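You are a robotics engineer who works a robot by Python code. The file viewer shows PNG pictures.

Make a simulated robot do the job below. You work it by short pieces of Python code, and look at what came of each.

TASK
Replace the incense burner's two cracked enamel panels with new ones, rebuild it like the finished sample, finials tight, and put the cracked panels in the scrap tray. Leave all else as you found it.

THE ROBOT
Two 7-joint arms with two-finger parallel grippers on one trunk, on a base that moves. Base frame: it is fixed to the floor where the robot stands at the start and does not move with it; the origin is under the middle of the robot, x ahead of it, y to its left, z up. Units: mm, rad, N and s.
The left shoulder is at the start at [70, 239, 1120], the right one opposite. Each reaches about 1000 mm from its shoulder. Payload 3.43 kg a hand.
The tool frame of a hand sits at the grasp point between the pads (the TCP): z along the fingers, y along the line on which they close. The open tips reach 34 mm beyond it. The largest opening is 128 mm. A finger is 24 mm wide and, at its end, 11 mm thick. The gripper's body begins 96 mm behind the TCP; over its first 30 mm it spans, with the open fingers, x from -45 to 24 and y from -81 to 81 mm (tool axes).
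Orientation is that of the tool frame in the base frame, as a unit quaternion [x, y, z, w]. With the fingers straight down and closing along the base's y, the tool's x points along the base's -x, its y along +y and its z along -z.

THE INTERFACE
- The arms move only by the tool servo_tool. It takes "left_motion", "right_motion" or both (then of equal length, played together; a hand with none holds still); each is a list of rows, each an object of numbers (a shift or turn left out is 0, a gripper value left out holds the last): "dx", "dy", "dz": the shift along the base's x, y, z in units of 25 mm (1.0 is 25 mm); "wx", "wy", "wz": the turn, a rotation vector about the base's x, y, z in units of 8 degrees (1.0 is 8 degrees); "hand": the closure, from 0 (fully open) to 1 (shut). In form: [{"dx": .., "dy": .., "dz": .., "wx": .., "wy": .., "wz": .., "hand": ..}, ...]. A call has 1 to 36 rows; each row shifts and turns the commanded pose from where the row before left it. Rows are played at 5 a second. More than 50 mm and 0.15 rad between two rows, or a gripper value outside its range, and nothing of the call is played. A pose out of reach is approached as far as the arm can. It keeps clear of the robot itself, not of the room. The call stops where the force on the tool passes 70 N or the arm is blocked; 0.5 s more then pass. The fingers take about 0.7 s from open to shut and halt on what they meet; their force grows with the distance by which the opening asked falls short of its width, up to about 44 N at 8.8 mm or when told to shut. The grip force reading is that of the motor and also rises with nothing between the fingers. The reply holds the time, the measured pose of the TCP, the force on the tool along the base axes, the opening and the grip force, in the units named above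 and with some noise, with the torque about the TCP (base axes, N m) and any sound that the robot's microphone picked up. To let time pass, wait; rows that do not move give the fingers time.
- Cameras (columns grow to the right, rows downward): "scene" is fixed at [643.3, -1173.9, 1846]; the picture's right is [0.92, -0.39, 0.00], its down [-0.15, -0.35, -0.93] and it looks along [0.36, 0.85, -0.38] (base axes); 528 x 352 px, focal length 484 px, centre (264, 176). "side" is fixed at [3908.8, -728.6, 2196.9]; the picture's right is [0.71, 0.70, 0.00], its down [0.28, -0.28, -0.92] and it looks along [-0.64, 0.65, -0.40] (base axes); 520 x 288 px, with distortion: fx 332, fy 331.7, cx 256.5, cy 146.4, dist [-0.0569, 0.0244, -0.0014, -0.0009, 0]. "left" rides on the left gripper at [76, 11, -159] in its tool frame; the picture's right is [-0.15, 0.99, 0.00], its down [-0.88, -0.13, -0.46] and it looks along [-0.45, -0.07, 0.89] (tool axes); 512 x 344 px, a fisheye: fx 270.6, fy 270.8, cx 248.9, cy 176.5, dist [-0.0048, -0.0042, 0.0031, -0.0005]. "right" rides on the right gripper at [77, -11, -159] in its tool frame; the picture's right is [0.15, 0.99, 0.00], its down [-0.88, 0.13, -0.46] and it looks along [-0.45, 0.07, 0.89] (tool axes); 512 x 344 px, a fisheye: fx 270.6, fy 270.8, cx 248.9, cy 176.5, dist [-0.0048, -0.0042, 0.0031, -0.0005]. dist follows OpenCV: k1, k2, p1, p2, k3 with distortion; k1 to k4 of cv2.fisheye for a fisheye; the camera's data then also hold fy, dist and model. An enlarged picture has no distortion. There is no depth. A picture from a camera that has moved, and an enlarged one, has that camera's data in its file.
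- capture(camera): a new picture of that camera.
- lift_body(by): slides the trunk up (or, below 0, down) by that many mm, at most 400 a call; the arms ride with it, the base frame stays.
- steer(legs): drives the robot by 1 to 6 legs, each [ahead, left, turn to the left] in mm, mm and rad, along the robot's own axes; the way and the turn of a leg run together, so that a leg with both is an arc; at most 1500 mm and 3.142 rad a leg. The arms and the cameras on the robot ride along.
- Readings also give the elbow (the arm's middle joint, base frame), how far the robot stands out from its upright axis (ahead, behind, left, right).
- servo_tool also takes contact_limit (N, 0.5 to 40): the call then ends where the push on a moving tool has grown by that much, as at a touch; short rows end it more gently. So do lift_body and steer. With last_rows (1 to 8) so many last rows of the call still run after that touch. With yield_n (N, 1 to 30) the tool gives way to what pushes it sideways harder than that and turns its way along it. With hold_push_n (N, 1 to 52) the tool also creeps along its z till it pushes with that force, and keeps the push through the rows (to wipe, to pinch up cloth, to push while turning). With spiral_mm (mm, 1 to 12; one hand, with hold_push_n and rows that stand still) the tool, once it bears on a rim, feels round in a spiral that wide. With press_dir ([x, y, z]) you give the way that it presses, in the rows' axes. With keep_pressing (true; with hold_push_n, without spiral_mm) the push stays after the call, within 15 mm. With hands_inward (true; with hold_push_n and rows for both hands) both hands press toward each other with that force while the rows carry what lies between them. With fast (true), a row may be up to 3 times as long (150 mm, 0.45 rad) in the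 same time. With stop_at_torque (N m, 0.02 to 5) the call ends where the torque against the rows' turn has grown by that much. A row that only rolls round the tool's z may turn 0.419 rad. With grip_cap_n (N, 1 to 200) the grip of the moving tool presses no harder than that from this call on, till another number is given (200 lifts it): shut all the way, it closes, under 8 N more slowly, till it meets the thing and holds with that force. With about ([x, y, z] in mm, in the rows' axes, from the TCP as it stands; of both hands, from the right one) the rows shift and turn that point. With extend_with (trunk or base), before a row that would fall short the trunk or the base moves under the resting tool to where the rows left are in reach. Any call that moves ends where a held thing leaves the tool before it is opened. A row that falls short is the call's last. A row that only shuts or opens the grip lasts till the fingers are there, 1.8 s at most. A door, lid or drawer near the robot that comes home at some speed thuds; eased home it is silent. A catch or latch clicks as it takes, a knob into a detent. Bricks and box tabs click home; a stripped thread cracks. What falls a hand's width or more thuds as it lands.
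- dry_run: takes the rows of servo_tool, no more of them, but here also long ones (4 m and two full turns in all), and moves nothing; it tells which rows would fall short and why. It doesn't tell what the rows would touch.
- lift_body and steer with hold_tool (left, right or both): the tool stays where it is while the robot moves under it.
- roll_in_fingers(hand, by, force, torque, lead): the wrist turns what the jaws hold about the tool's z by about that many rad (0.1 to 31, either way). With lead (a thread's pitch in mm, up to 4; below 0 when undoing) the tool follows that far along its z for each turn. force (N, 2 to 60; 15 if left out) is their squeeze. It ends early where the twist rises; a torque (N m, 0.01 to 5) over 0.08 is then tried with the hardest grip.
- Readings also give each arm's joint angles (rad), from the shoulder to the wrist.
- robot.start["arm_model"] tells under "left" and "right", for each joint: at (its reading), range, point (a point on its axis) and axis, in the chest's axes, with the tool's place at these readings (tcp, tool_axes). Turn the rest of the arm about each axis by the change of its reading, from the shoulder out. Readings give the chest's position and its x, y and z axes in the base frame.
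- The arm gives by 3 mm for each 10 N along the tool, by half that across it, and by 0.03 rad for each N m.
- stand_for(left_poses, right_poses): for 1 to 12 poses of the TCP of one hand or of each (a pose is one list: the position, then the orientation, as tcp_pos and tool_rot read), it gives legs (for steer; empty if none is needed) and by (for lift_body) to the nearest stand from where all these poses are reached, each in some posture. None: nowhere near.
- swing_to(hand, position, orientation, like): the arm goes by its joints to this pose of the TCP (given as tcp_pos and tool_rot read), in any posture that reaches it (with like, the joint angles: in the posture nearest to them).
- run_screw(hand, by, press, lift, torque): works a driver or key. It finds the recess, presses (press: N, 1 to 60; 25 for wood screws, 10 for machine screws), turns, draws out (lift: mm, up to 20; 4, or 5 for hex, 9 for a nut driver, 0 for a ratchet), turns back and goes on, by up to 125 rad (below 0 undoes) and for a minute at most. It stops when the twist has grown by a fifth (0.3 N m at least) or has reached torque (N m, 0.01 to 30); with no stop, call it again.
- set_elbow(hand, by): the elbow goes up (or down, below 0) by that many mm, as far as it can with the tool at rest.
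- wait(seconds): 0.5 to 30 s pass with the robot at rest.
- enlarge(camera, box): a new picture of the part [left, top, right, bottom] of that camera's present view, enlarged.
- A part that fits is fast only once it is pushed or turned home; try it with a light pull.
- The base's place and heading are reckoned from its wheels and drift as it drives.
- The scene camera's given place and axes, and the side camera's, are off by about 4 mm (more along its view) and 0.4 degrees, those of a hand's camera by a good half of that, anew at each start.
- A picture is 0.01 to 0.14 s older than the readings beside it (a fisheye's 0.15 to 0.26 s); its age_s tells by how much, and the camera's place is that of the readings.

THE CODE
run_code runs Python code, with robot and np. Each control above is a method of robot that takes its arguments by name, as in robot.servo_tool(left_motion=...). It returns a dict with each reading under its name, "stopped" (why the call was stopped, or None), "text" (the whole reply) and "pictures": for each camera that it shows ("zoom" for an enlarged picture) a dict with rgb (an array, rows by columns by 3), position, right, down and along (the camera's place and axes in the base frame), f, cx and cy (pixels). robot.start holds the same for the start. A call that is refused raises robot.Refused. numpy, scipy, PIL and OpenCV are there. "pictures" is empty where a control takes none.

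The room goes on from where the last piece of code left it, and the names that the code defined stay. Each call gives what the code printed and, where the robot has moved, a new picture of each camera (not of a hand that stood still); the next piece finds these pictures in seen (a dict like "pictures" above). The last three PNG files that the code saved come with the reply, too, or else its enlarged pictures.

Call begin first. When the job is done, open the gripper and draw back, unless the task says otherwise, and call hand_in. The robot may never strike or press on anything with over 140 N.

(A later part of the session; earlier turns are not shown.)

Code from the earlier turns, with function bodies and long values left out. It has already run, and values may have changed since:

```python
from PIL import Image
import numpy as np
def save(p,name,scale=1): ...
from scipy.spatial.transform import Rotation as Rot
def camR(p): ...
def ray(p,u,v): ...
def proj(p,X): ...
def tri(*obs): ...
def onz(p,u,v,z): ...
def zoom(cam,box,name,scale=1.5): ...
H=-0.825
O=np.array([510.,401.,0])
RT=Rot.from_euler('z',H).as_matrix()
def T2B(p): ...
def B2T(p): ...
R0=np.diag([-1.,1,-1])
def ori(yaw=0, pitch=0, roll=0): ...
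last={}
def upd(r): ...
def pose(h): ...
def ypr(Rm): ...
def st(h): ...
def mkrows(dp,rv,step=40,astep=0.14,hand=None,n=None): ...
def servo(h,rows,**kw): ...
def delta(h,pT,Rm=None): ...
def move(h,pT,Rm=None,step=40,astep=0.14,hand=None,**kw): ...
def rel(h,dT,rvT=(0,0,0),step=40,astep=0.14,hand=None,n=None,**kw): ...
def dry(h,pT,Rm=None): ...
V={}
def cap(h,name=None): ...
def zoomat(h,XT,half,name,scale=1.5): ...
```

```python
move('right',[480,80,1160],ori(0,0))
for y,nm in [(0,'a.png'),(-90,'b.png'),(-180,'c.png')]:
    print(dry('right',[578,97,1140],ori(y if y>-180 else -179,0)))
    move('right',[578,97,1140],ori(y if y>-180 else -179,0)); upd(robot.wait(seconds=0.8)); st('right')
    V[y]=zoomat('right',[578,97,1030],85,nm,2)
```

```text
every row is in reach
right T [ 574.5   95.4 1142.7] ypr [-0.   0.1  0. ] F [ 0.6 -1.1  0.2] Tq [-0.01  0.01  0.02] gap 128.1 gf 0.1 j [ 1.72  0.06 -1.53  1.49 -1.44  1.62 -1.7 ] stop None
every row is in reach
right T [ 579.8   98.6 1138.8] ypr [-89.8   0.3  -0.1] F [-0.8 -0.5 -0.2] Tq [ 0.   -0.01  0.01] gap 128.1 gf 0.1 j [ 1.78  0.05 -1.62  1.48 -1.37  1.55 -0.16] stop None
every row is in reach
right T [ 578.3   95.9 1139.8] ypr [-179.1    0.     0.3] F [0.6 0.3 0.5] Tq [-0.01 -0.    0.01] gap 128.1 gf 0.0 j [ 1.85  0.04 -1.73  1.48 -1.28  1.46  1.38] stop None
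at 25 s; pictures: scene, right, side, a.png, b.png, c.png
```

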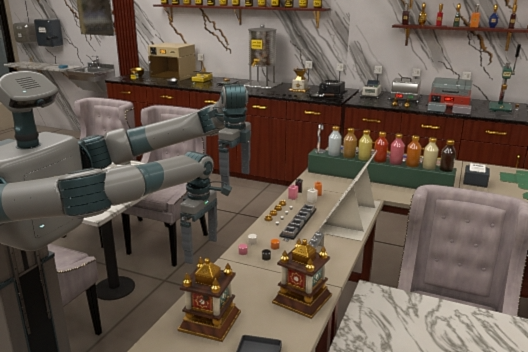

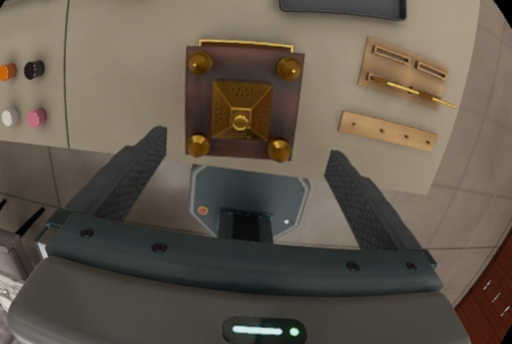

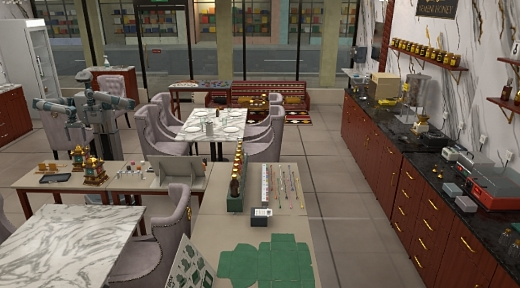

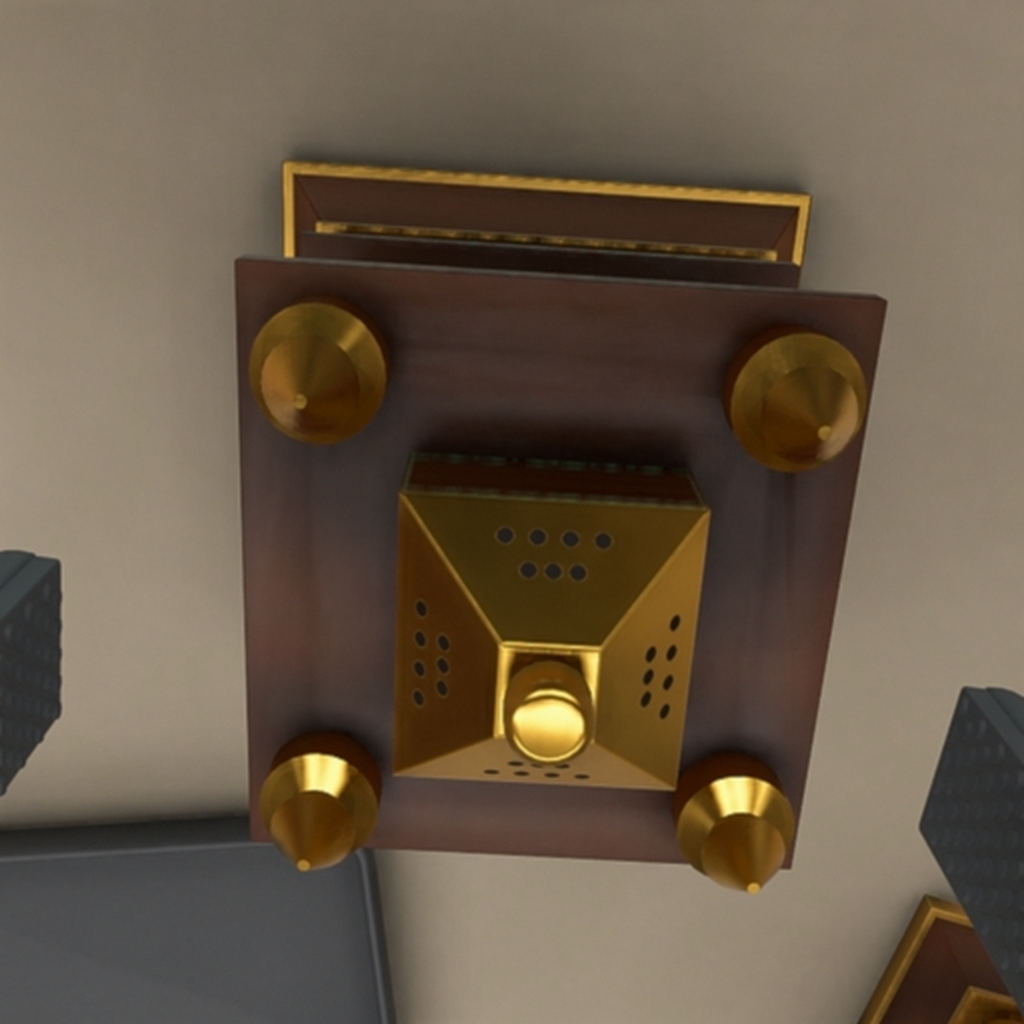

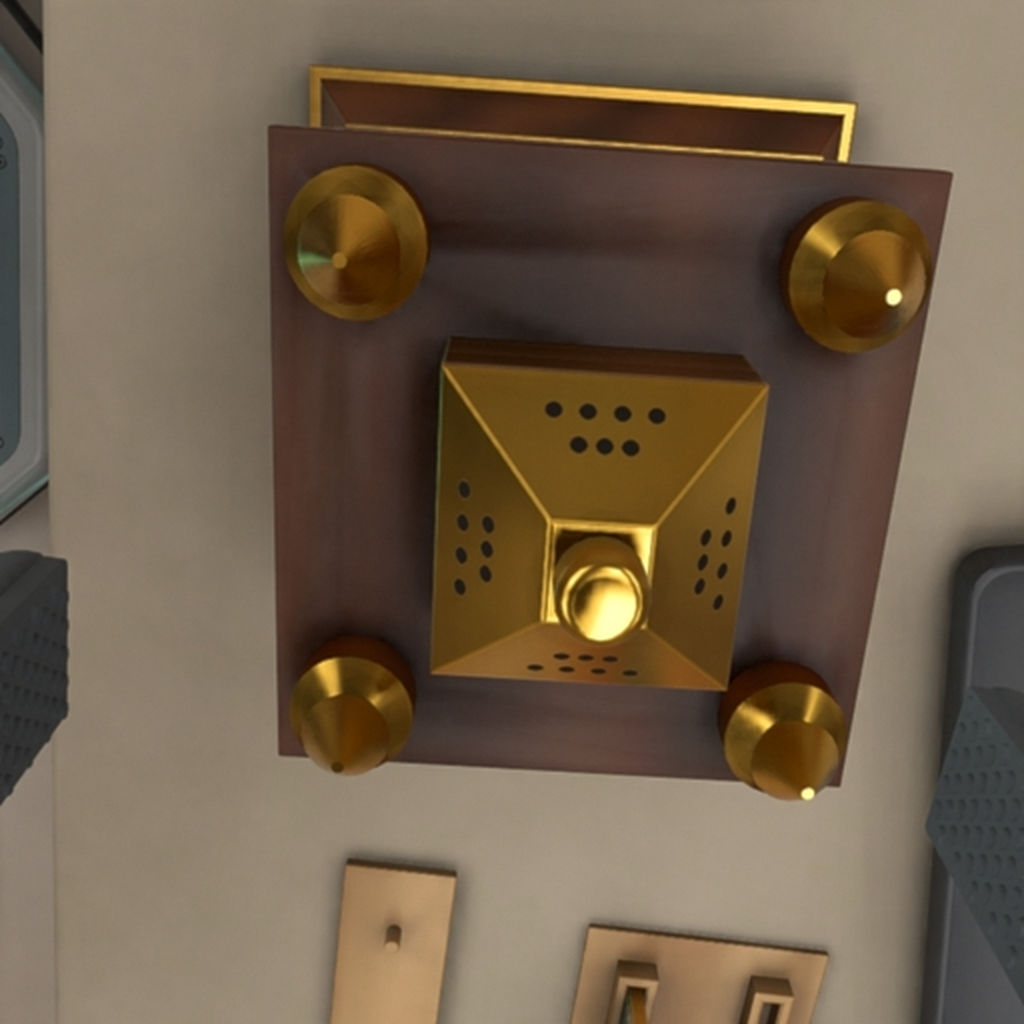

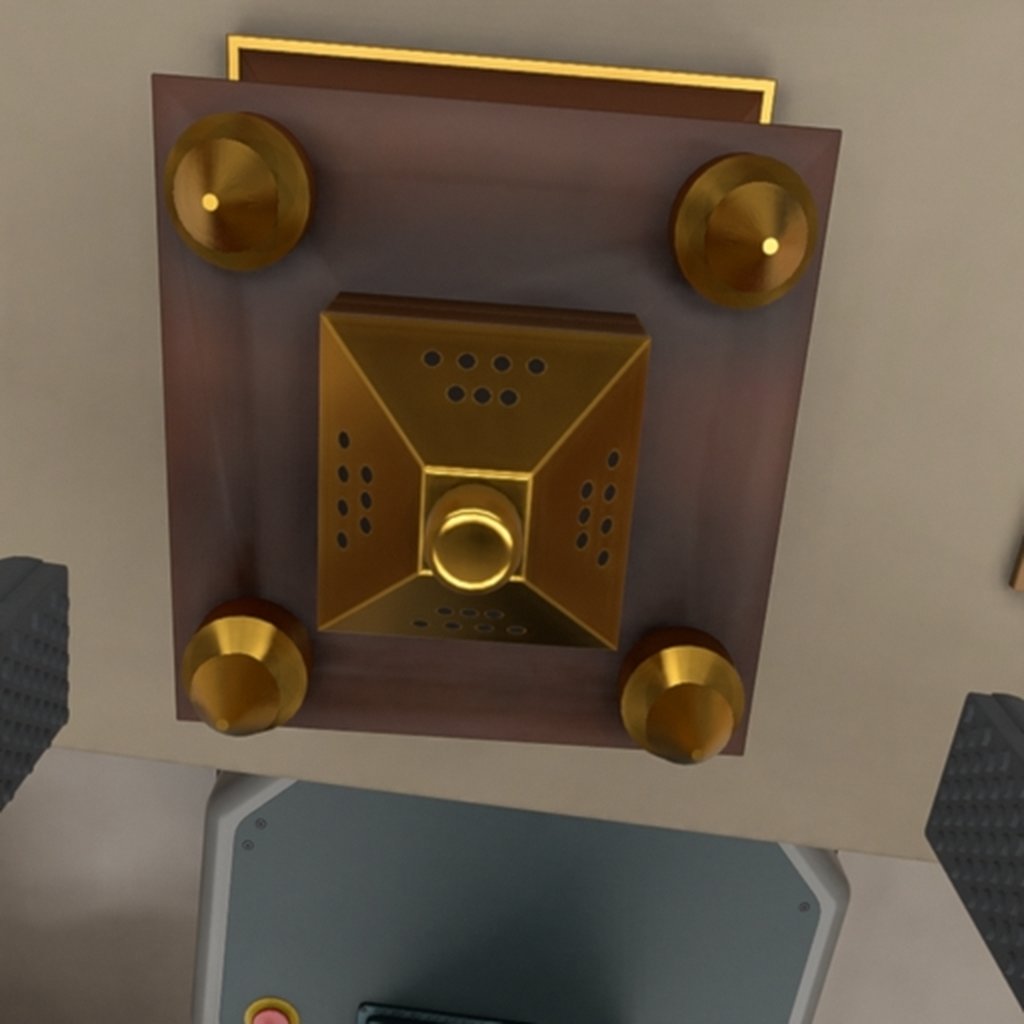

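```python
from scipy.optimize import least_squares
obs={0:dict(tNR=(300,401),tNL=(825,432),tFR=(304,865),tFL=(753,888),rNR=(235,262),rNL=(887,301),rFR=(250,840),rFL=(791,869),bNR=(284,163),bNL=(811,197),dNR=(400,493),dNL=(710,511),dFR=(394,775),dFL=(676,790)),
-90:dict(tNL=(339,260),tFL=(893,297),tNR=(337,767),tFR=(808,794),rNL=(268,127),rFL=(953,173),rNR=(279,755),rFR=(840,787),bNL=(310,67),bFL=(857,104),dNL=(443,363),dFL=(769,386),dNR=(431,673),dFR=(728,690)),
-180:dict(tFL=(210,202),tFR=(770,246),tNL=(222,724),tNR=(697,755),rFL=(152,74),rFR=(842,130),rNL=(177,719),rNR=(744,755),bFL=(228,36),bFR=(776,81),dFL=(322,313),dFR=(650,337),dNL=(318,630),dNR=(617,650)),
'f':dict(tNR=(310,626),tNL=(795,657),rNR=(239,403),rNL=(874,443),rFR=(247,786),dNR=(398,657),dNL=(686,675),dFR=(387,824),bNL=(836,35))}
def corr(p,c,extra=None):
    q=dict(p); Rc=camR(p); U,_,Vt=np.linalg.svd(Rc); Rc=U@Vt
    c=np.array(c,float)+(0 if extra is None else extra)
    q['position']=np.array(p['position'])+Rc@c[:3]; Rn=Rc@Rot.from_rotvec(c[3:]).as_matrix()
    q['right'],q['down'],q['along']=Rn.T; return q
def bundle(V,obs,sc=2):
    names=sorted({n for o in obs.values() for n in o if sum(n in oo for oo in obs.values())>1}); ks=list(obs)
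    X0=np.array([tri(*[(V[k],*(np.array(obs[k][n])/sc)) for k in ks if n in obs[k]])[0] for n in names])
    def res(x):
        c=x[:6]; e=x[6:6+6*len(ks)].reshape(-1,6); X=x[6+6*len(ks):].reshape(-1,3); out=[c[:3]/2.5,c[3:]/0.005,(e[:,:3]/0.3).ravel(),(e[:,3:]/0.0012).ravel()]
        for i,k in enumerate(ks):
            q=corr(V[k],c,e[i]); idx=[j for j,n in enumerate(names) if n in obs[k]]
            out.append(((proj(q,X[idx])-np.array([obs[k][names[j]] for j in idx])/sc)/0.6).ravel())
        return np.concatenate(out)
    s=least_squares(res,np.r_[np.zeros(6+6*len(ks)),X0.ravel()],x_scale='jac')
    cov=np.linalg.inv(s.jac.T@s.jac); sd=np.sqrt(np.diag(cov))
    print('rms',np.sqrt(np.mean(s.fun**2)),'cal',s.x[:3],np.degrees(s.x[3:6]),'sd',sd[:3],np.degrees(sd[3:6]))
    print(s.x[6:6+6*len(ks)].reshape(-1,6)*[1,1,1,57,57,57])
    X=s.x[6+6*len(ks):].reshape(-1,3); SD=sd[6+6*len(ks):].reshape(-1,3)
    for n,x,x0,d in zip(names,X,X0,SD): print(n,B2T(x).round(1),B2T(x0).round(1),d.round(1))
    return s.x[:6],{n:B2T(x) for n,x in zip(names,X)}
CAL={}
CAL['right'],PT=bundle(V,obs)
print(repr(V[0]['position']),V[0]['tcp'][0],[float(x) for x in V[0]['along']])
```

```text
rms 0.36915481633174047 cal [ 0.361 -0.647 -0.348] [0.049 0.041 0.029] sd [0.453 1.037 2.323] [0.092 0.1   0.158]
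[[ 0.079  0.034 -0.12   0.     0.027  0.012]
 [-0.034  0.074  0.033 -0.04  -0.008  0.014]
 [-0.023 -0.022 -0.05   0.003  0.009 -0.047]
 [-0.016 -0.096  0.132  0.039 -0.026  0.022]]
bFL [659.9 186.9 858.1] [658.5 186.3 863. ] [0.9 0.6 3.2]
bNL [511.1 173.7 858.6] [511.5 172.6 861.3] [0.6 0.6 2.1]
dFL [ 618.6  137.  1037.7] [ 618.   136.6 1040.6] [0.4 0.4 1.9]
dFR [ 623.7   79.9 1037.5] [ 623.1   79.8 1039.7] [0.4 0.4 1.9]
dNL [ 561.3  132.2 1038. ] [ 561.2  131.7 1040. ] [0.3 0.3 1.9]
dNR [ 566.2   74.8 1038.3] [ 566.1   74.7 1040.3] [0.3 0.3 1.9]
rFL [ 650.2  174.8 1004.2] [ 649.2  173.9 1007.4] [0.7 0.5 2. ]
rFR [ 661.2   47.9 1004.1] [ 660.2   48.1 1006.7] [0.5 0.6 2. ]
rNL [ 523.3  163.8 1004.3] [ 523.5  163.1 1006.4] [0.4 0.5 1.9]
rNR [ 534.7   36.9 1004.5] [ 534.7   37.1 1006.7] [0.4 0.3 1.9]
tFL [ 634.   155.5 1046.7] [ 633.2  154.8 1049.4] [0.5 0.4 2. ]
tFR [ 641.9   64.3 1046.9] [ 641.    64.6 1049.6] [0.4 0.5 2. ]
tNL [ 542.6  147.6 1046.7] [ 542.7  147.1 1048.6] [0.4 0.4 1.9]
tNR [ 550.6   56.3 1046.8] [ 550.6   56.4 1048.8] [0.3 0.3 1.9]
array([ 911.9,   91.2, 1301.4]) [ 969.9   43.7 1142.7] [0.3545, -0.2862, -0.8902]
at 25 s; pictures: none, as the robot has not moved
```

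```python
def C(p,h='right'): return corr(p,CAL[h])
def triT(*obs,sc=2,h='right'):
    X,e=tri(*[(C(p,h),u/sc,v/sc) for p,u,v in obs]); return B2T(X).round(1),e
def onzT(p,u,v,z,sc=2,h='right'): return B2T(onz(C(p,h),u/sc,v/sc,z)).round(1)
def settle(t=0.5): return upd(robot.wait(seconds=t))
def goto(h,pT,Rm=None,fine=True,**kw):
    r=move(h,pT,Rm,**kw)
    if r['stopped']: return r
    settle()
    if fine:
        dp,rv=delta(h,pT,Rm)
        if np.linalg.norm(dp)>0.6 or np.linalg.norm(rv)>0.004:
            if np.linalg.norm(dp)<10: servo(h,mkrows(dp,rv)); settle()
            else: print('big miss',dp)
    return r
goto('right',[578,-190,1140],ori(-179,0),fine=False)
goto('right',[560,-200,1020],ori(-179,0)); st('right')
V['p180']=zoomat('right',[590,-200,860],120,'a.png',2)
goto('right',[560,-200,1100],ori(-90,0),fine=False)
goto('right',[580,-200,1100],ori(0,0),fine=False)
goto('right',[600,-200,1020],ori(0,0)); st('right')
V['p0']=zoomat('right',[590,-200,860],120,'b.png',2)
```

```text
right T [ 559.5 -201.7 1020.2] ypr [-178.8    0.    -0.1] F [-1.4  0.2 -0.1] Tq [ 0.06 -0.05  0.02] gap 128.1 gf 0.1 j [ 1.74  0.71 -1.89  1.95 -1.53  1.32  1.19] stop None
right T [ 600.2 -199.4 1020.1] ypr [-0.  -0.  -0.3] F [-0.4 -0.  -0.1] Tq [ 0.01 -0.01 -0.01] gap 128.1 gf 0.1 j [ 1.62  0.67 -1.76  1.81 -1.57  1.41 -2.01] stop None
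at 41 s; pictures: scene, right, side, a.png, b.png
```

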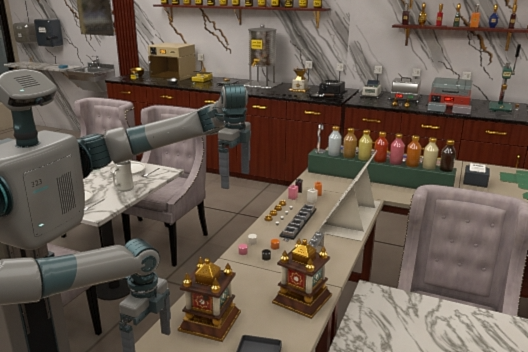

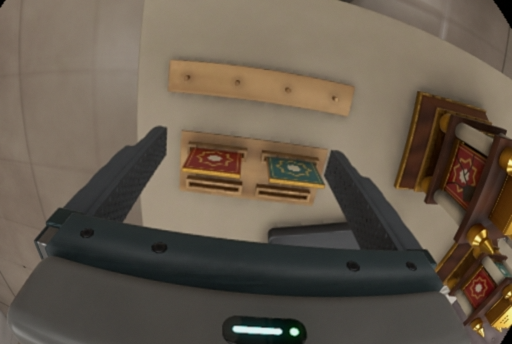

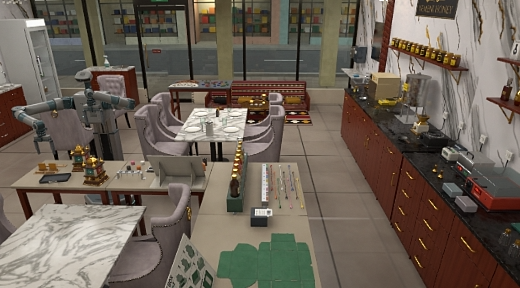

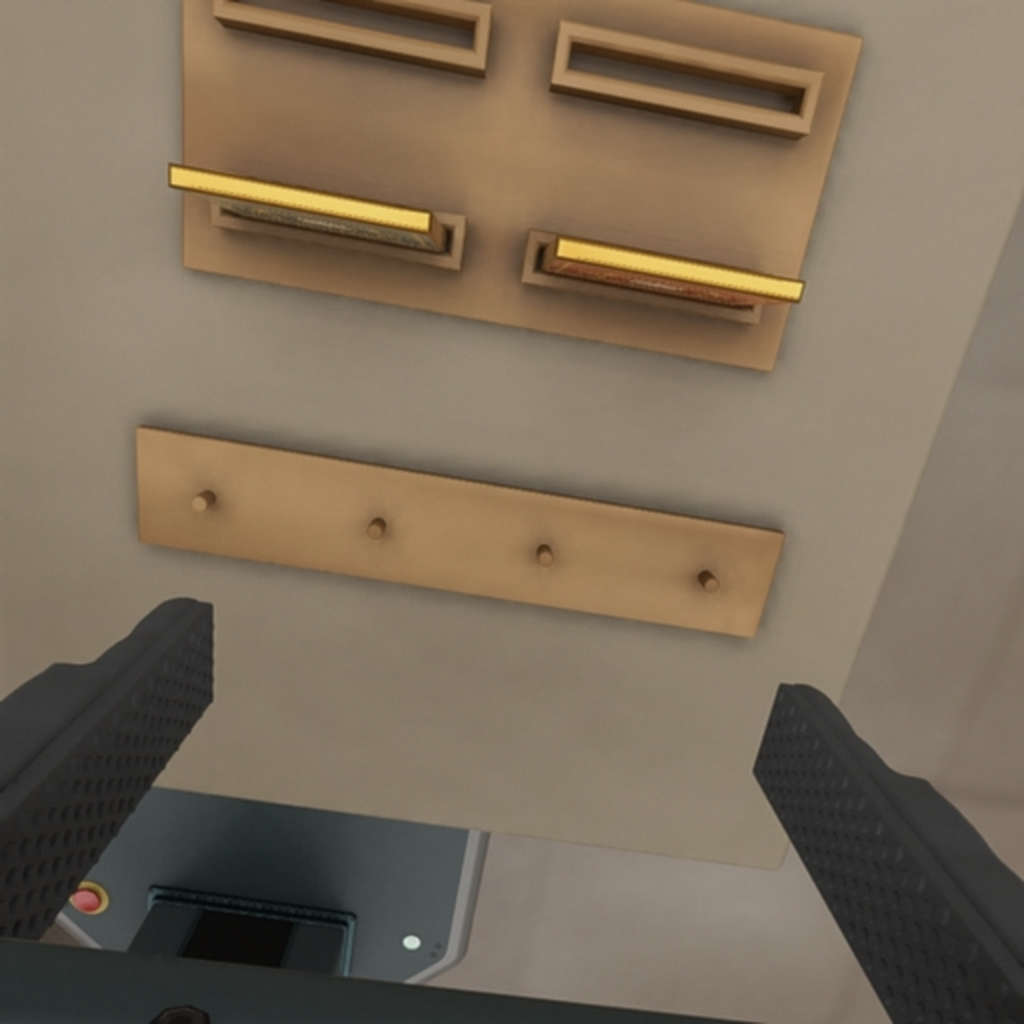

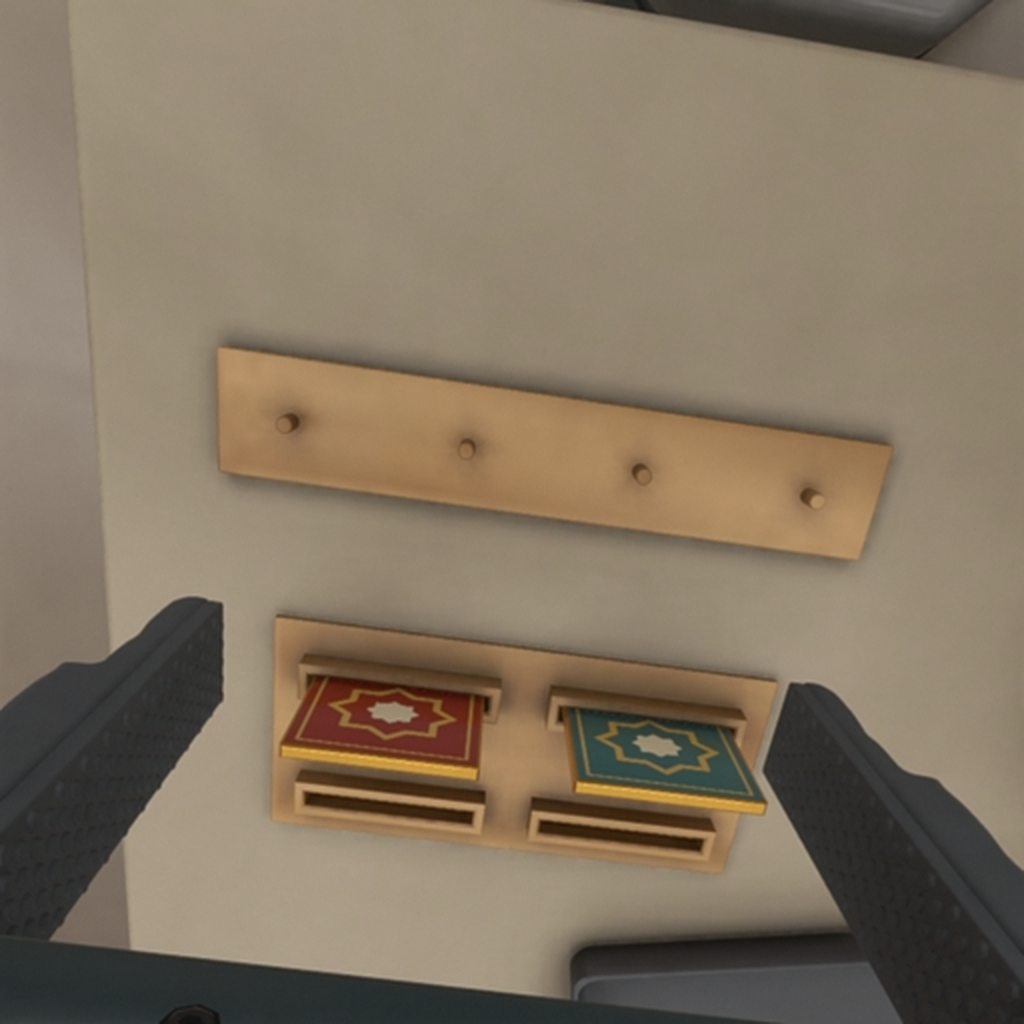

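```python
obs['p180']=dict(P4=(200,504),P3=(376,530),P2=(545,557),P1=(711,584),sFL=(137,427),sFR=(784,533),sNL=(139,541),sNR=(753,637),gFL=(169,164),gNL=(169,186),gFR=(431,211),gNR=(430,232),qFL=(558,237),qNL=(555,258),qFR=(804,282),qNR=(801,302),kNL=(184,266),kNR=(771,371),kFR=(862,39))
obs['p0']=dict(P1=(285,424),P2=(466,450),P3=(643,476),P4=(816,500),sNR=(218,349),sNL=(892,447),sFR=(220,470),sFL=(859,559),gNR=(576,783),gFR=(576,793),gNL=(767,803),gFL=(764,813),qNR=(281,745),qFR=(281,755),qNL=(478,768),qFL=(477,779),kNR=(276,617),kNL=(776,682),kFR=(272,820))
CAL['right'],PT=bundle(V,obs)
```

```text
rms 0.39362801389468294 cal [-0.315 -0.784 -0.166] [ 0.02   0.134 -0.079] sd [0.382 1.03  2.319] [0.086 0.093 0.15 ]
[[ 0.258 -0.04  -0.142  0.014  0.052  0.006]
 [ 0.107  0.069  0.025 -0.035  0.003  0.011]
 [ 0.16   0.057 -0.043  0.002  0.036 -0.046]
 [-0.018 -0.106  0.151  0.041 -0.025  0.023]
 [-0.255 -0.087  0.176  0.    -0.011 -0.035]
 [-0.256  0.096 -0.17  -0.021 -0.046  0.036]]
P1 [ 566.4 -278.4  861.8] [ 566.3 -277.2  866.9] [0.9 0.7 3.7]
P2 [ 565.6 -218.   861.4] [ 565.7 -217.7  866.3] [0.5 0.5 3.7]
P3 [ 565.  -157.9  862.2] [ 565.2 -158.4  866.9] [0.5 0.6 3.7]
P4 [563.8 -97.7 863.3] [564.1 -99.  867.7] [0.9 1.1 3.7]
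bFL [659.5 186.9 858.5] [658.5 186.3 863. ] [0.9 0.6 3.1]
bNL [510.9 173.4 858.8] [511.5 172.6 861.3] [0.5 0.6 2.1]
dFL [ 618.3  137.1 1037.8] [ 618.   136.6 1040.6] [0.4 0.4 1.9]
dFR [ 623.6   80.  1037.6] [ 623.1   79.8 1039.7] [0.4 0.4 1.9]
dNL [ 561.1  132.1 1038. ] [ 561.2  131.7 1040. ] [0.3 0.3 1.9]
dNR [ 566.2   74.7 1038.3] [ 566.1   74.7 1040.3] [0.3 0.3 1.9]
gFL [ 656.6 -104.3  919.2] [ 655.8 -105.5  922.4] [1.4 0.6 3.1]
gFR [ 657.6 -168.   921. ] [ 656.6 -168.5  924.5] [0.9 0.6 3.1]
gNL [ 652.  -104.9  920.8] [ 651.2 -106.1  924. ] [1.3 0.6 3.1]
gNR [ 653.1 -168.7  922.7] [ 652.1 -169.2  926.1] [0.9 0.5 3. ]
kFR [ 726.7 -280.7  849.8] [ 724.2 -279.7  855.1] [0.8 2.1 4.2]
kNL [634.8 -87.  849.2] [634.3 -88.5 853.4] [1.5 0.8 4. ]
kNR [ 637.2 -281.7  849.9] [ 636.1 -280.6  855.1] [0.6 1.2 3.9]
qFL [ 657.7 -200.2  920.3] [ 656.5 -200.3  924. ] [0.7 0.7 3.1]
qFR [ 658.7 -263.6  919.9] [ 657.3 -262.8  924. ] [0.5 1.2 3.1]
qNL [ 653.  -200.3  921.5] [ 651.9 -200.5  925.2] [0.7 0.7 3. ]
qNR [ 654.1 -263.6  922.1] [ 652.7 -262.6  926.1] [0.5 1.1 3. ]
rFL [ 649.8  174.9 1004.3] [ 649.2  173.9 1007.4] [0.7 0.5 2. ]
rFR [ 661.1   48.2 1004.3] [ 660.2   48.1 1006.7] [0.5 0.6 1.9]
rNL [ 523.1  163.5 1004.4] [ 523.5  163.1 1006.4] [0.4 0.5 1.9]
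rNR [ 534.7   36.8 1004.6] [ 534.7   37.1 1006.7] [0.4 0.3 1.9]
sFL [583.2 -72.1 851.5] [583.3 -73.7 855.7] [1.2 1.2 3.9]
sFR [ 586.4 -302.7  850.5] [ 586.1 -301.1  855.8] [1.  1.  3.9]
sNL [544.3 -73.2 852.1] [544.8 -74.7 856.6] [1.  1.4 3.9]
sNR [ 547.5 -302.6  853.3] [ 547.7 -300.8  858.6] [1.2 0.8 3.9]
tFL [ 633.7  155.5 1046.7] [ 633.2  154.8 1049.4] [0.5 0.4 2. ]
tFR [ 641.8   64.4 1046.9] [ 641.    64.6 1049.6] [0.4 0.5 2. ]
tNL [ 542.4  147.5 1046.8] [ 542.7  147.1 1048.6] [0.3 0.4 1.9]
tNR [ 550.6   56.2 1046.9] [ 550.6   56.4 1048.8] [0.3 0.3 1.9]
at 41 s; pictures: none, as the robot has not moved
```

```python
def grip(h,c,n=1,**kw):
    r=servo(h,[dict(hand=float(c))]*n,**kw); return r
goto('right',[502,-200,920],ori(0,0),hand=1.0); st('right')
p=cap('right'); 
V['closed']=zoomat('right',[502,-200,900],60,'a.png',1.5)
r=rel('right',[0,0,-50],step=2,contact_limit=3); print(r['text'])
settle(); st('right')
rel('right',[0,0,30]); settle(); st('right')
```

```text
right T [ 503.1 -200.   920.7] ypr [-0.  -0.2  0.1] F [-0.   0.4 -0.5] Tq [-0.02 -0.01  0.  ] gap 0.0 gf 32.5 j [ 1.47  0.74 -1.86  2.07 -1.82  1.29 -1.77] stop None
STOPPED: stopped in row 20 (right hand): the force on the tool changed by as much as was asked; the commanded pose now lies on the row's line, as far along as the tool got
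t: 48.3
left_tcp_pos: [1130.9, 169.0, 1293.4]
left_tool_rot: [0.401, 0.916, 0.0, -0.002]
left_contact_force: [-0.5, 0.4, -0.5]
left_wrist_torque: [0.01, 0.02, -0.01]
left_finger_gap: 128.3
left_gripper_force: 0.1
left_joint angles: [1.803, 0.799, -1.276, 1.656, -1.353, 2.009, -2.211]
left_elbow: [1151.6, 472.6, 1382.9]
right_tcp_pos: [706.1, -105.2, 883.5]
right_tool_rot: [0.401, 0.916, 0.001, -0.001]
right_contact_force: [0.3, 0.6, -0.7]
right_wrist_torque: [0.01, 0.0, -0.02]
right_finger_gap: 0.0
right_gripper_force: 32.4
right_joint angles: [1.428, 0.723, -1.901, 2.023, -1.869, 1.241, -1.775]
right_elbow: [416.0, -235.5, 1241.1]
right joints allow a turn about the tool's z of: [5.061, -1.222]
trunk travel left (down, up): [-780.0, 160.0]
robot x, y, heading: [510.0, 401.4, -0.825]
stands out: [649.0, 299.0, 607.0, 577.0]
chest position: [511.4, 395.6, 1297.9]
chest axes: [[0.6768, -0.7362, -0.0042], [0.7362, 0.6768, -0.0003], [0.0031, -0.003, 1.0]]
stopped in row 20 (right hand): the force on the tool changed by as much as was asked; the commanded pose now lies on the row's line, as far along as the tool got
right T [ 504.8 -199.5  883.6] ypr [-0.  -0.2  0.1] F [ 0.1 -0.2  0.1] Tq [ 0.01 -0.02  0.  ] gap 0.0 gf 32.2 j [ 1.43  0.72 -1.9   2.02 -1.87  1.24 -1.78] stop None
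right T [ 505.2 -197.6  914.8] ypr [-0.  -0.2  0.1] F [-1.   0.2 -0.1] Tq [-0.01  0.02  0.03] gap 0.0 gf 32.0 j [ 1.47  0.73 -1.87  2.06 -1.82  1.28 -1.77] stop None
at 50 s; pictures: scene, right, side, a.png
```

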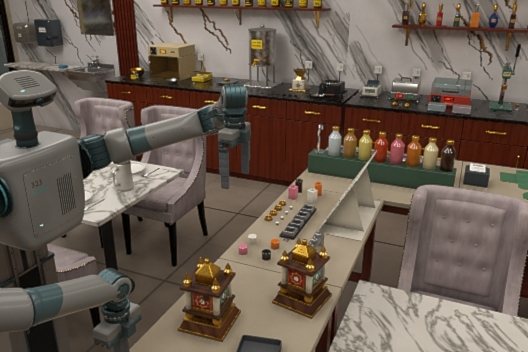

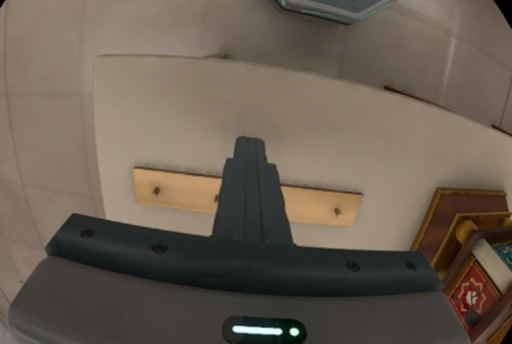

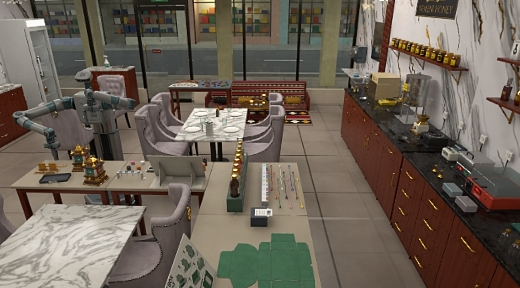

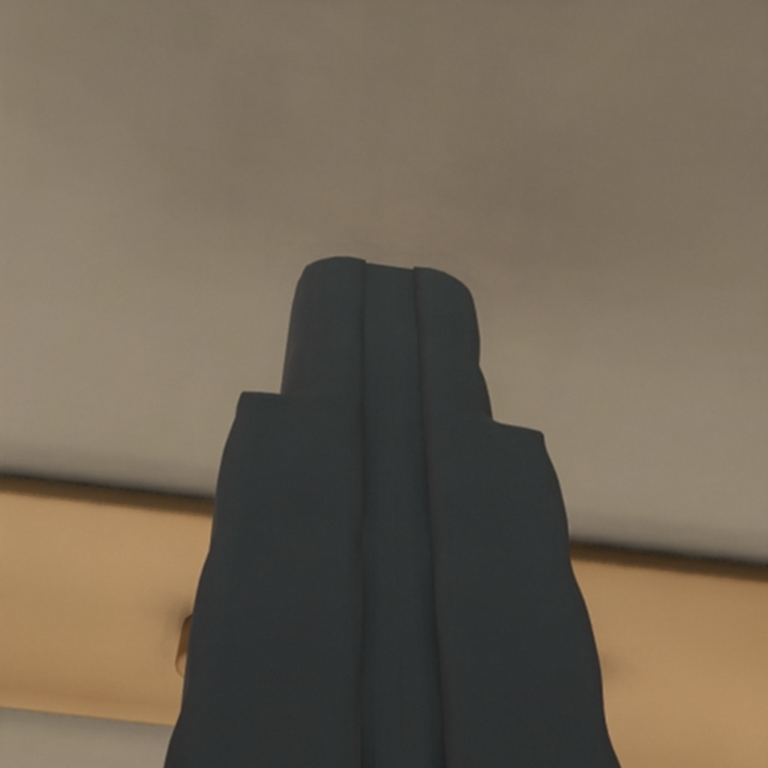

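```python
def toolpt(z,u,v,plane_axis,val,sc=2,h='right'):
    o,d=ray(C(z,h),u/sc,v/sc); p,Rm=z['tcp']; o=(o-p)@Rm; d=d@Rm
    return (o+d*(val-o[plane_axis])/d[plane_axis]).round(1)
for uv in [(365,262),(415,267),(303,268),(470,288),(240,392),(543,432),(208,560),(570,560),(165,767),(620,767),(361,767),(444,767)]:
    print(uv,toolpt(V['closed'],*uv,0,12,sc=1.5))
goto('right',[505,-190,1130],ori(0,0),fine=False)
goto('right',[541,101.5,1130],ori(5,0),fine=False)
goto('right',[541,101.5,1062],ori(5,0)); st('right')
V['t']=zoomat('right',[541,101.5,1030],80,'a.png',1.5)
```

```text
(365, 262) [12.  -3.8 37. ]
(415, 267) [12.   2.4 37.8]
(303, 268) [ 12.  -11.3  31.5]
(470, 288) [12.   9.1 33. ]
(240, 392) [ 12.  -16.   -7.7]
(543, 432) [12.  14.5 -7.2]
(208, 560) [ 12.  -16.1 -41.8]
(570, 560) [ 12.   14.5 -33.6]
(165, 767) [ 12.  -16.3 -69.8]
(620, 767) [ 12.   15.  -63.4]
(361, 767) [ 12.   -3.4 -67.1]
(444, 767) [ 12.    2.4 -65.9]
right T [ 540.1  100.9 1060.5] ypr [ 4.6  0.  -0.4] F [ 0.  -0.8 -0.4] Tq [-0.02 -0.01 -0.01] gap 0.0 gf 32.5 j [ 1.67  0.05 -1.71  1.62 -1.48  1.44 -1.66] stop None
at 58 s; pictures: scene, right, side, a.png
```

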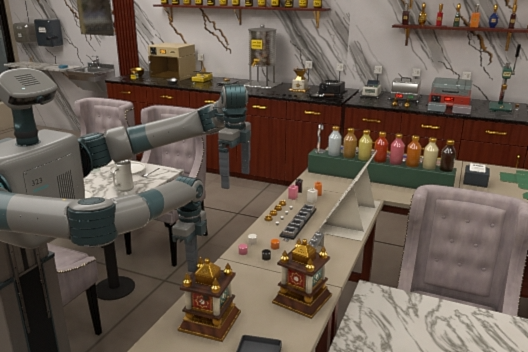

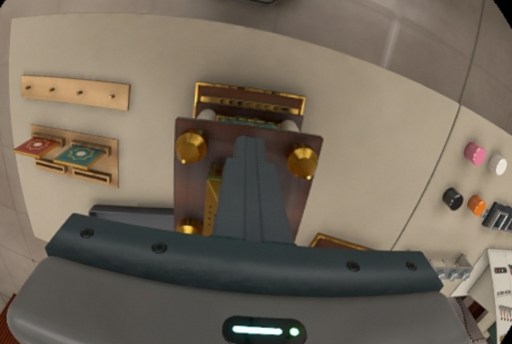

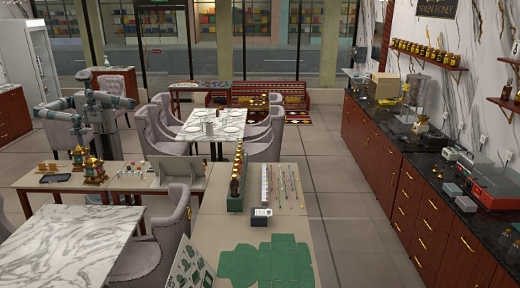

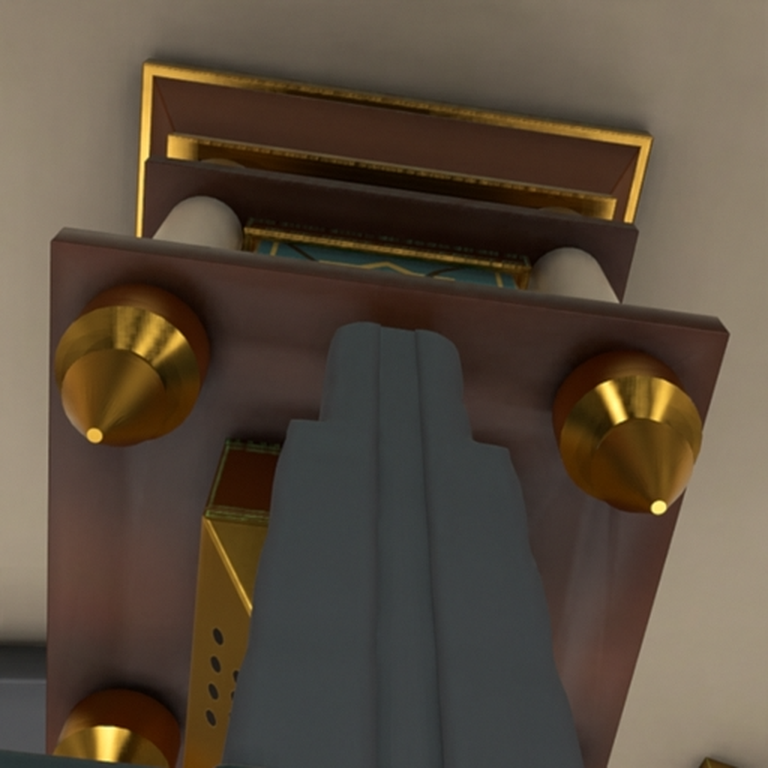

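```python
r=rel('right',[0,0,-30],step=1.2,contact_limit=3.5)
settle(); st('right'); print(last.get('right_mean force'))
for i in range(3):
    rel('right',[0,0,-0.6]); settle(0.6); st('right'); print(last.get('right_mean force'))
    if last['right_mean force'][2]>4: break
rel('right',[0,0,25]); settle(); st('right')
```

```text
STOPPED: stopped in row 21 (right hand): the force on the tool changed by as much as was asked; the commanded pose now lies on the row's line, as far along as the tool got
right T [ 541.2  101.1 1039.3] ypr [ 4.6  0.  -0.4] F [-0.2  0.6 -0.5] Tq [ 0.03  0.02 -0.02] gap 0.0 gf 32.1 j [ 1.64  0.05 -1.73  1.62 -1.52  1.42 -1.66] stop None
[-0.03, -0.26, 0.47]
right T [ 541.4  101.1 1039.3] ypr [ 4.6 -0.1 -0.4] F [-1.7  0.6  2.5] Tq [0.01 0.1  0.03] gap 0.0 gf 31.9 j [ 1.64  0.05 -1.73  1.62 -1.52  1.42 -1.67] stop None
[-0.52, 0.97, 1.99]
right T [ 541.4  101.1 1039.3] ypr [ 4.6  0.  -0.4] F [-2.  -0.9  3.1] Tq [0.03 0.02 0.03] gap 0.0 gf 32.1 j [ 1.64  0.05 -1.73  1.62 -1.52  1.42 -1.67] stop None
[-1.07, 1.53, 2.48]
right T [ 541.4  101.1 1039.3] ypr [ 4.6  0.  -0.4] F [-0.9  0.7  2.6] Tq [0.05 0.07 0.02] gap 0.0 gf 32.1 j [ 1.64  0.05 -1.73  1.62 -1.52  1.42 -1.67] stop None
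[-0.9, 1.84, 2.13]
right T [ 539.9  102.8 1063.7] ypr [ 4.6  0.  -0.4] F [-0.2 -0.4  0.3] Tq [ 0.   -0.01  0.  ] gap 0.0 gf 32.2 j [ 1.67  0.05 -1.7   1.62 -1.48  1.44 -1.66] stop None
at 67 s; pictures: scene, side
```

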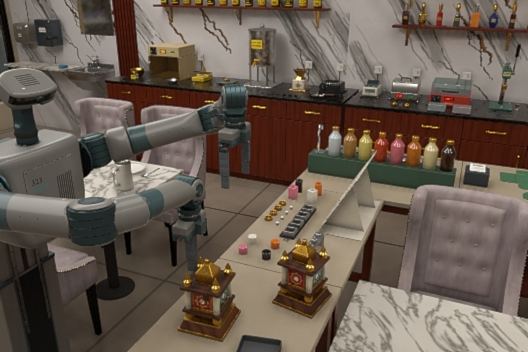

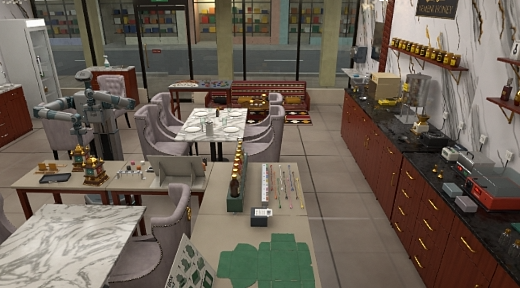

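```python
obs['t']={k:(u*2/1.5,v*2/1.5) for k,(u,v) in dict(tNR=(95,436),tNL=(658,508),rNR=(51,241),rNL=(730,335),bNR=(143,63),bNL=(653,137),dNR=(204,517)).items()}
obs[0].update(knob=(548,725),uNR=(500,643),uNL=(602,648)); obs[-90].update(knob=(603,603),uNL=(549,520),uFL=(656,526)); obs[-180].update(knob=(473,548),uFL=(423,466),uFR=(532,473))
def bundle2(V,obs,sc=2,verbose=True):
    names=sorted({n for o in obs.values() for n in o if sum(n in oo for oo in obs.values())>1}); ks=list(obs)
    X0=np.array([tri(*[(V[k],*(np.array(obs[k][n])/sc)) for k in ks if n in obs[k]])[0] for n in names])
    zc=V['closed']
    def res(x):
        c=x[:6]; e=x[6:6+6*len(ks)].reshape(-1,6); X=x[6+6*len(ks):].reshape(-1,3); out=[c[:3]/2.5,c[3:]/0.005,(e[:,:3]/0.3).ravel(),(e[:,3:]/0.0012).ravel()]
        for i,k in enumerate(ks):
            q=corr(V[k],c,e[i]); idx=[j for j,n in enumerate(names) if n in obs[k]]
            out.append(((proj(q,X[idx])-np.array([obs[k][names[j]] for j in idx])/sc)/0.6).ravel())
        out.append([(X[names.index('rNR'),2]+X[names.index('rNL'),2]-2*1005.3)/2/0.5])
        for uv in [(390,264.5),(402.5,767)]:
            o,d=ray(corr(zc,c),uv[0]/1.5,uv[1]/1.5); p,Rm=zc['tcp']; o=(o-p)@Rm; d=d@Rm
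            out.append([(o+d*(12-o[0])/d[0])[1]/0.3])
        return np.concatenate(out)
    s=least_squares(res,np.r_[np.zeros(6+6*len(ks)),X0.ravel()],x_scale='jac')
    print('rms',np.sqrt(np.mean(s.fun**2)),'cal',s.x[:3],np.degrees(s.x[3:6]),s.fun[-3:])
    X=s.x[6+6*len(ks):].reshape(-1,3)
    print('; '.join(f"{n} {B2T(x).round(1)}" for n,x in zip(names,X)))
    return s.x[:6],{n:B2T(x) for n,x in zip(names,X)}
CAL['right'],PT=bundle2(V,obs)
from PIL import ImageDraw
def overlay(z,pts_list,name,sc=2,h='right',crop=None):
    im=Image.fromarray(np.asarray(z['rgb']).astype('uint8')); im=im.resize((int(im.width*sc),int(im.height*sc)),Image.LANCZOS); d=ImageDraw.Draw(im)
    for pts in pts_list:
        uv=proj(C(z,h) if h else z,np.array([T2B(p) for p in pts]))*sc
        for u,v in uv: d.ellipse([u-1,v-1,u+1,v+1],fill=(0,255,0))
    if crop: im=im.crop(crop); im=im.resize((im.width*2,im.height*2),Image.LANCZOS)
    im.save(name)
def circ(c,r,z,n=40): return [[c[0]+r*np.cos(t),c[1]+r*np.sin(t),z] for t in np.linspace(0,2*np.pi,n,endpoint=False)]
overlay(V['f'],[circ(PT[k],r,z) for k in['tNR','tNL'] for r,z in[(13,1005.3),(13,1019),(8.5,1030)]],'a.png',crop=(220,380,880,720))
```

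```text
rms 0.4610630074904005 cal [ 0.072 -0.202 -2.635] [ 0.004  0.085 -0.011] [-0.031 -1.509 -0.758]
P1 [ 566.1 -279.1  861.4]; P2 [ 565.5 -218.2  861.1]; P3 [ 564.9 -157.5  862. ]; P4 [563.8 -96.9 863.1]; bFL [660.1 187.5 858.7]; bNL [510.7 174.  858.6]; bNR [523.8  24.7 859.8]; dFL [ 618.7  137.4 1038.6]; dFR [ 623.8   79.9 1038.4]; dNL [ 561.1  132.5 1038.9]; dNR [ 566.    74.8 1039. ]; gFL [ 657.4 -103.5  919.4]; gFR [ 658.4 -167.9  921.2]; gNL [ 652.8 -104.1  921. ]; gNR [ 653.8 -168.5  922.8]; kFR [ 727.8 -281.6  849.5]; kNL [635.5 -86.1 848.8]; kNR [ 637.6 -282.5  849.5]; knob [ 592.4  105.9 1077.1]; qFL [ 658.3 -200.3  920.5]; qFR [ 659.3 -264.3  920.1]; qNL [ 653.7 -200.5  921.7]; qNR [ 654.6 -264.2  922.3]; rFL [ 650.4  175.4 1005. ]; rFR [ 661.5   47.9 1004.9]; rNL [ 523.   164.2 1005.3]; rNR [ 534.3   36.7 1005.2]; sFL [583.4 -71.  851.2]; sFR [ 586.3 -303.7  850. ]; sNL [544.2 -72.1 851.9]; sNR [ 547.1 -303.5  852.8]; tFL [ 634.1  155.9 1047.6]; tFR [ 642.2   64.3 1047.8]; tNL [ 542.3  148.  1047.7]; tNR [ 550.4   56.2 1047.8]; uFL [ 600.6  115.9 1062.2]; uNL [ 582.4  114.2 1062.5]
at 67 s; pictures: a.png
```

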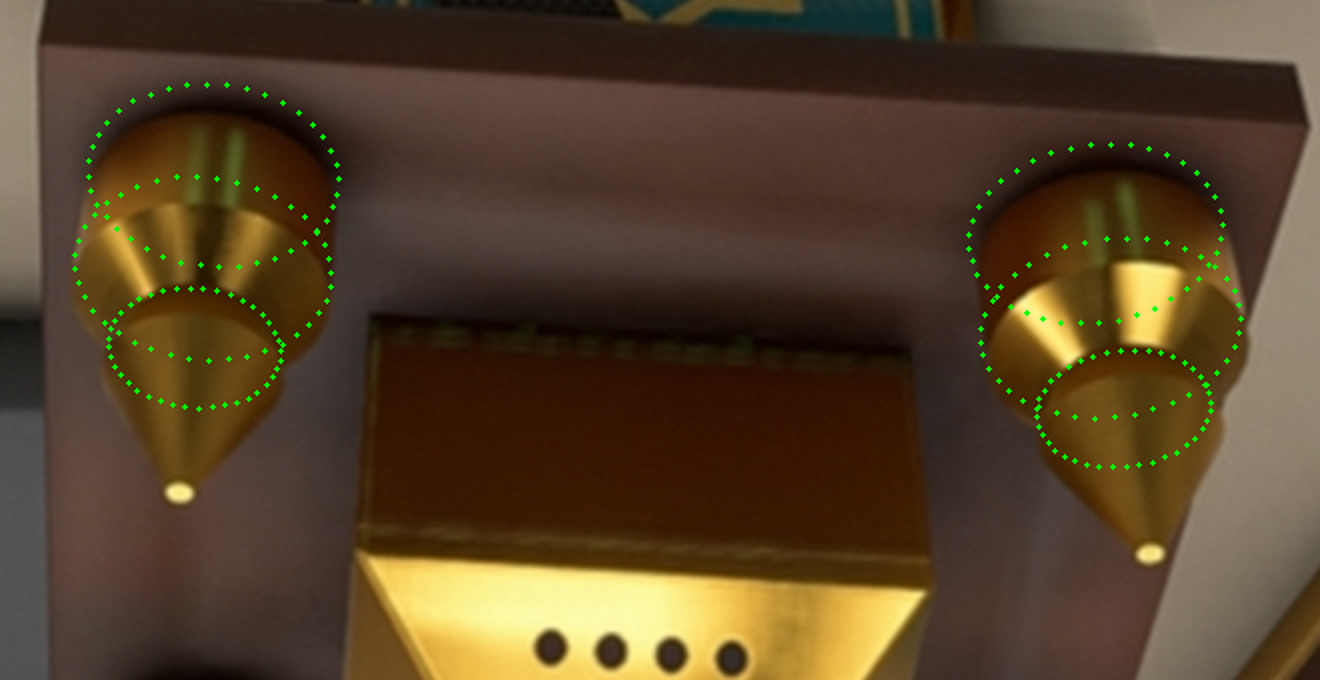

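```python
BC=np.mean([PT[k][:2] for k in['tNR','tNL','tFR','tFL']],0); BY=5.0; print(BC)
def cl(g): return float(np.clip(1-g/128.,0,1))
def mf(h='right'): return (np.array(last.get(h+'_mean force',[0,0,0]))@RT).round(2)
goto('right',[541,101.5,1130],ori(5,0),fine=False)
goto('right',[*BC,1130],ori(BY,0),hand=cl(80)); st('right')
r=goto('right',[*BC,1050],ori(BY,0),step=5,contact_limit=6); st('right')
V['lid']=zoomat('right',[*BC,1030],90,'a.png',1.5)
```

```text
[592.257 106.093]
right T [ 591.9  105.6 1130.2] ypr [5.1 0.1 0. ] F [-0.5  0.3  0.7] Tq [ 0.01  0.01 -0.03] gap 79.7 gf 0.1 j [ 1.74  0.03 -1.63  1.42 -1.4   1.54 -1.84] stop None
right T [ 591.5  106.  1051.3] ypr [5.1 0.1 0. ] F [ 0.1 -0.5  0.3] Tq [-0.04  0.01  0.  ] gap 79.7 gf 0.0 j [ 1.63  0.03 -1.7   1.44 -1.5   1.45 -1.82] stop None
at 77 s; pictures: scene, right, side, a.png
```

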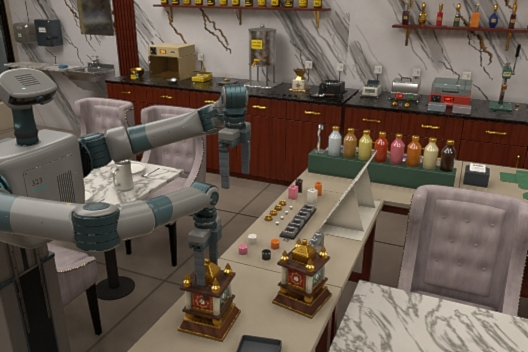

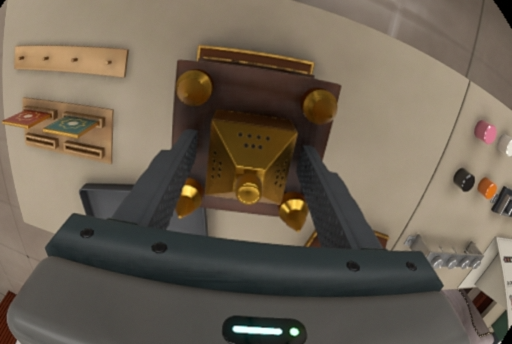

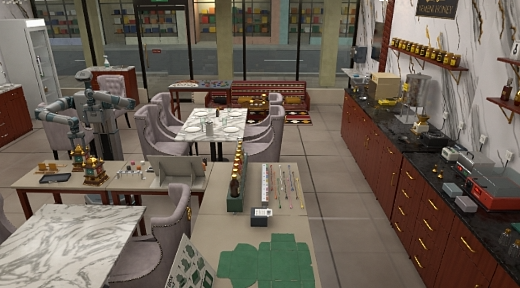

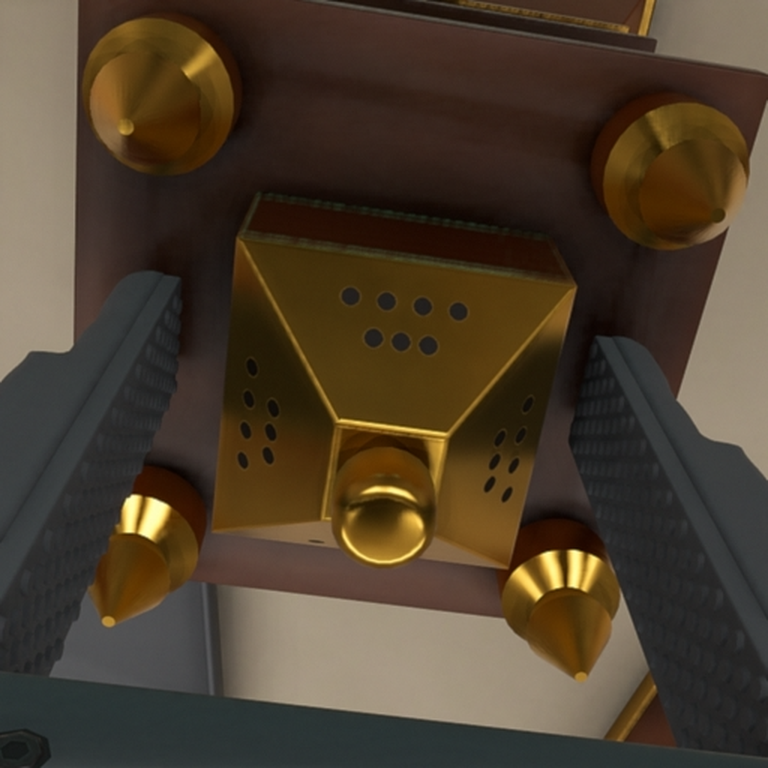

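```python
grip('right',1.0,grip_cap_n=12); settle(1); st('right'); print(mf())
r=rel('right',[0,0,8],step=0.8,contact_limit=4); settle(0.8); st('right'); print(mf())
V['lid2']=zoomat('right',[*BC,1030],90,'a.png',1.5)
z=zoom('scene',[175,255,245,340],'b.png',1.5)
```

```text
right T [ 591.4  106.1 1051. ] ypr [ 5.2 -0.1 -0.1] F [ 0.4 -0.1  0.1] Tq [ 0.04 -0.05  0.  ] gap 57.8 gf 10.7 j [ 1.63  0.02 -1.71  1.44 -1.49  1.44 -1.83] stop None
[ 0.35  0.03 -0.1 ]
right T [ 590.4  105.6 1057.5] ypr [ 5.2 -0.3 -0.2] F [-0.  -0.8 -1.4] Tq [-0.02 -0.02  0.01] gap 57.8 gf 10.7 j [ 1.64  0.02 -1.7   1.44 -1.48  1.46 -1.83] stop None
[-0.11  0.26 -1.96]
at 83 s; pictures: scene, right, side, a.png, b.png
```

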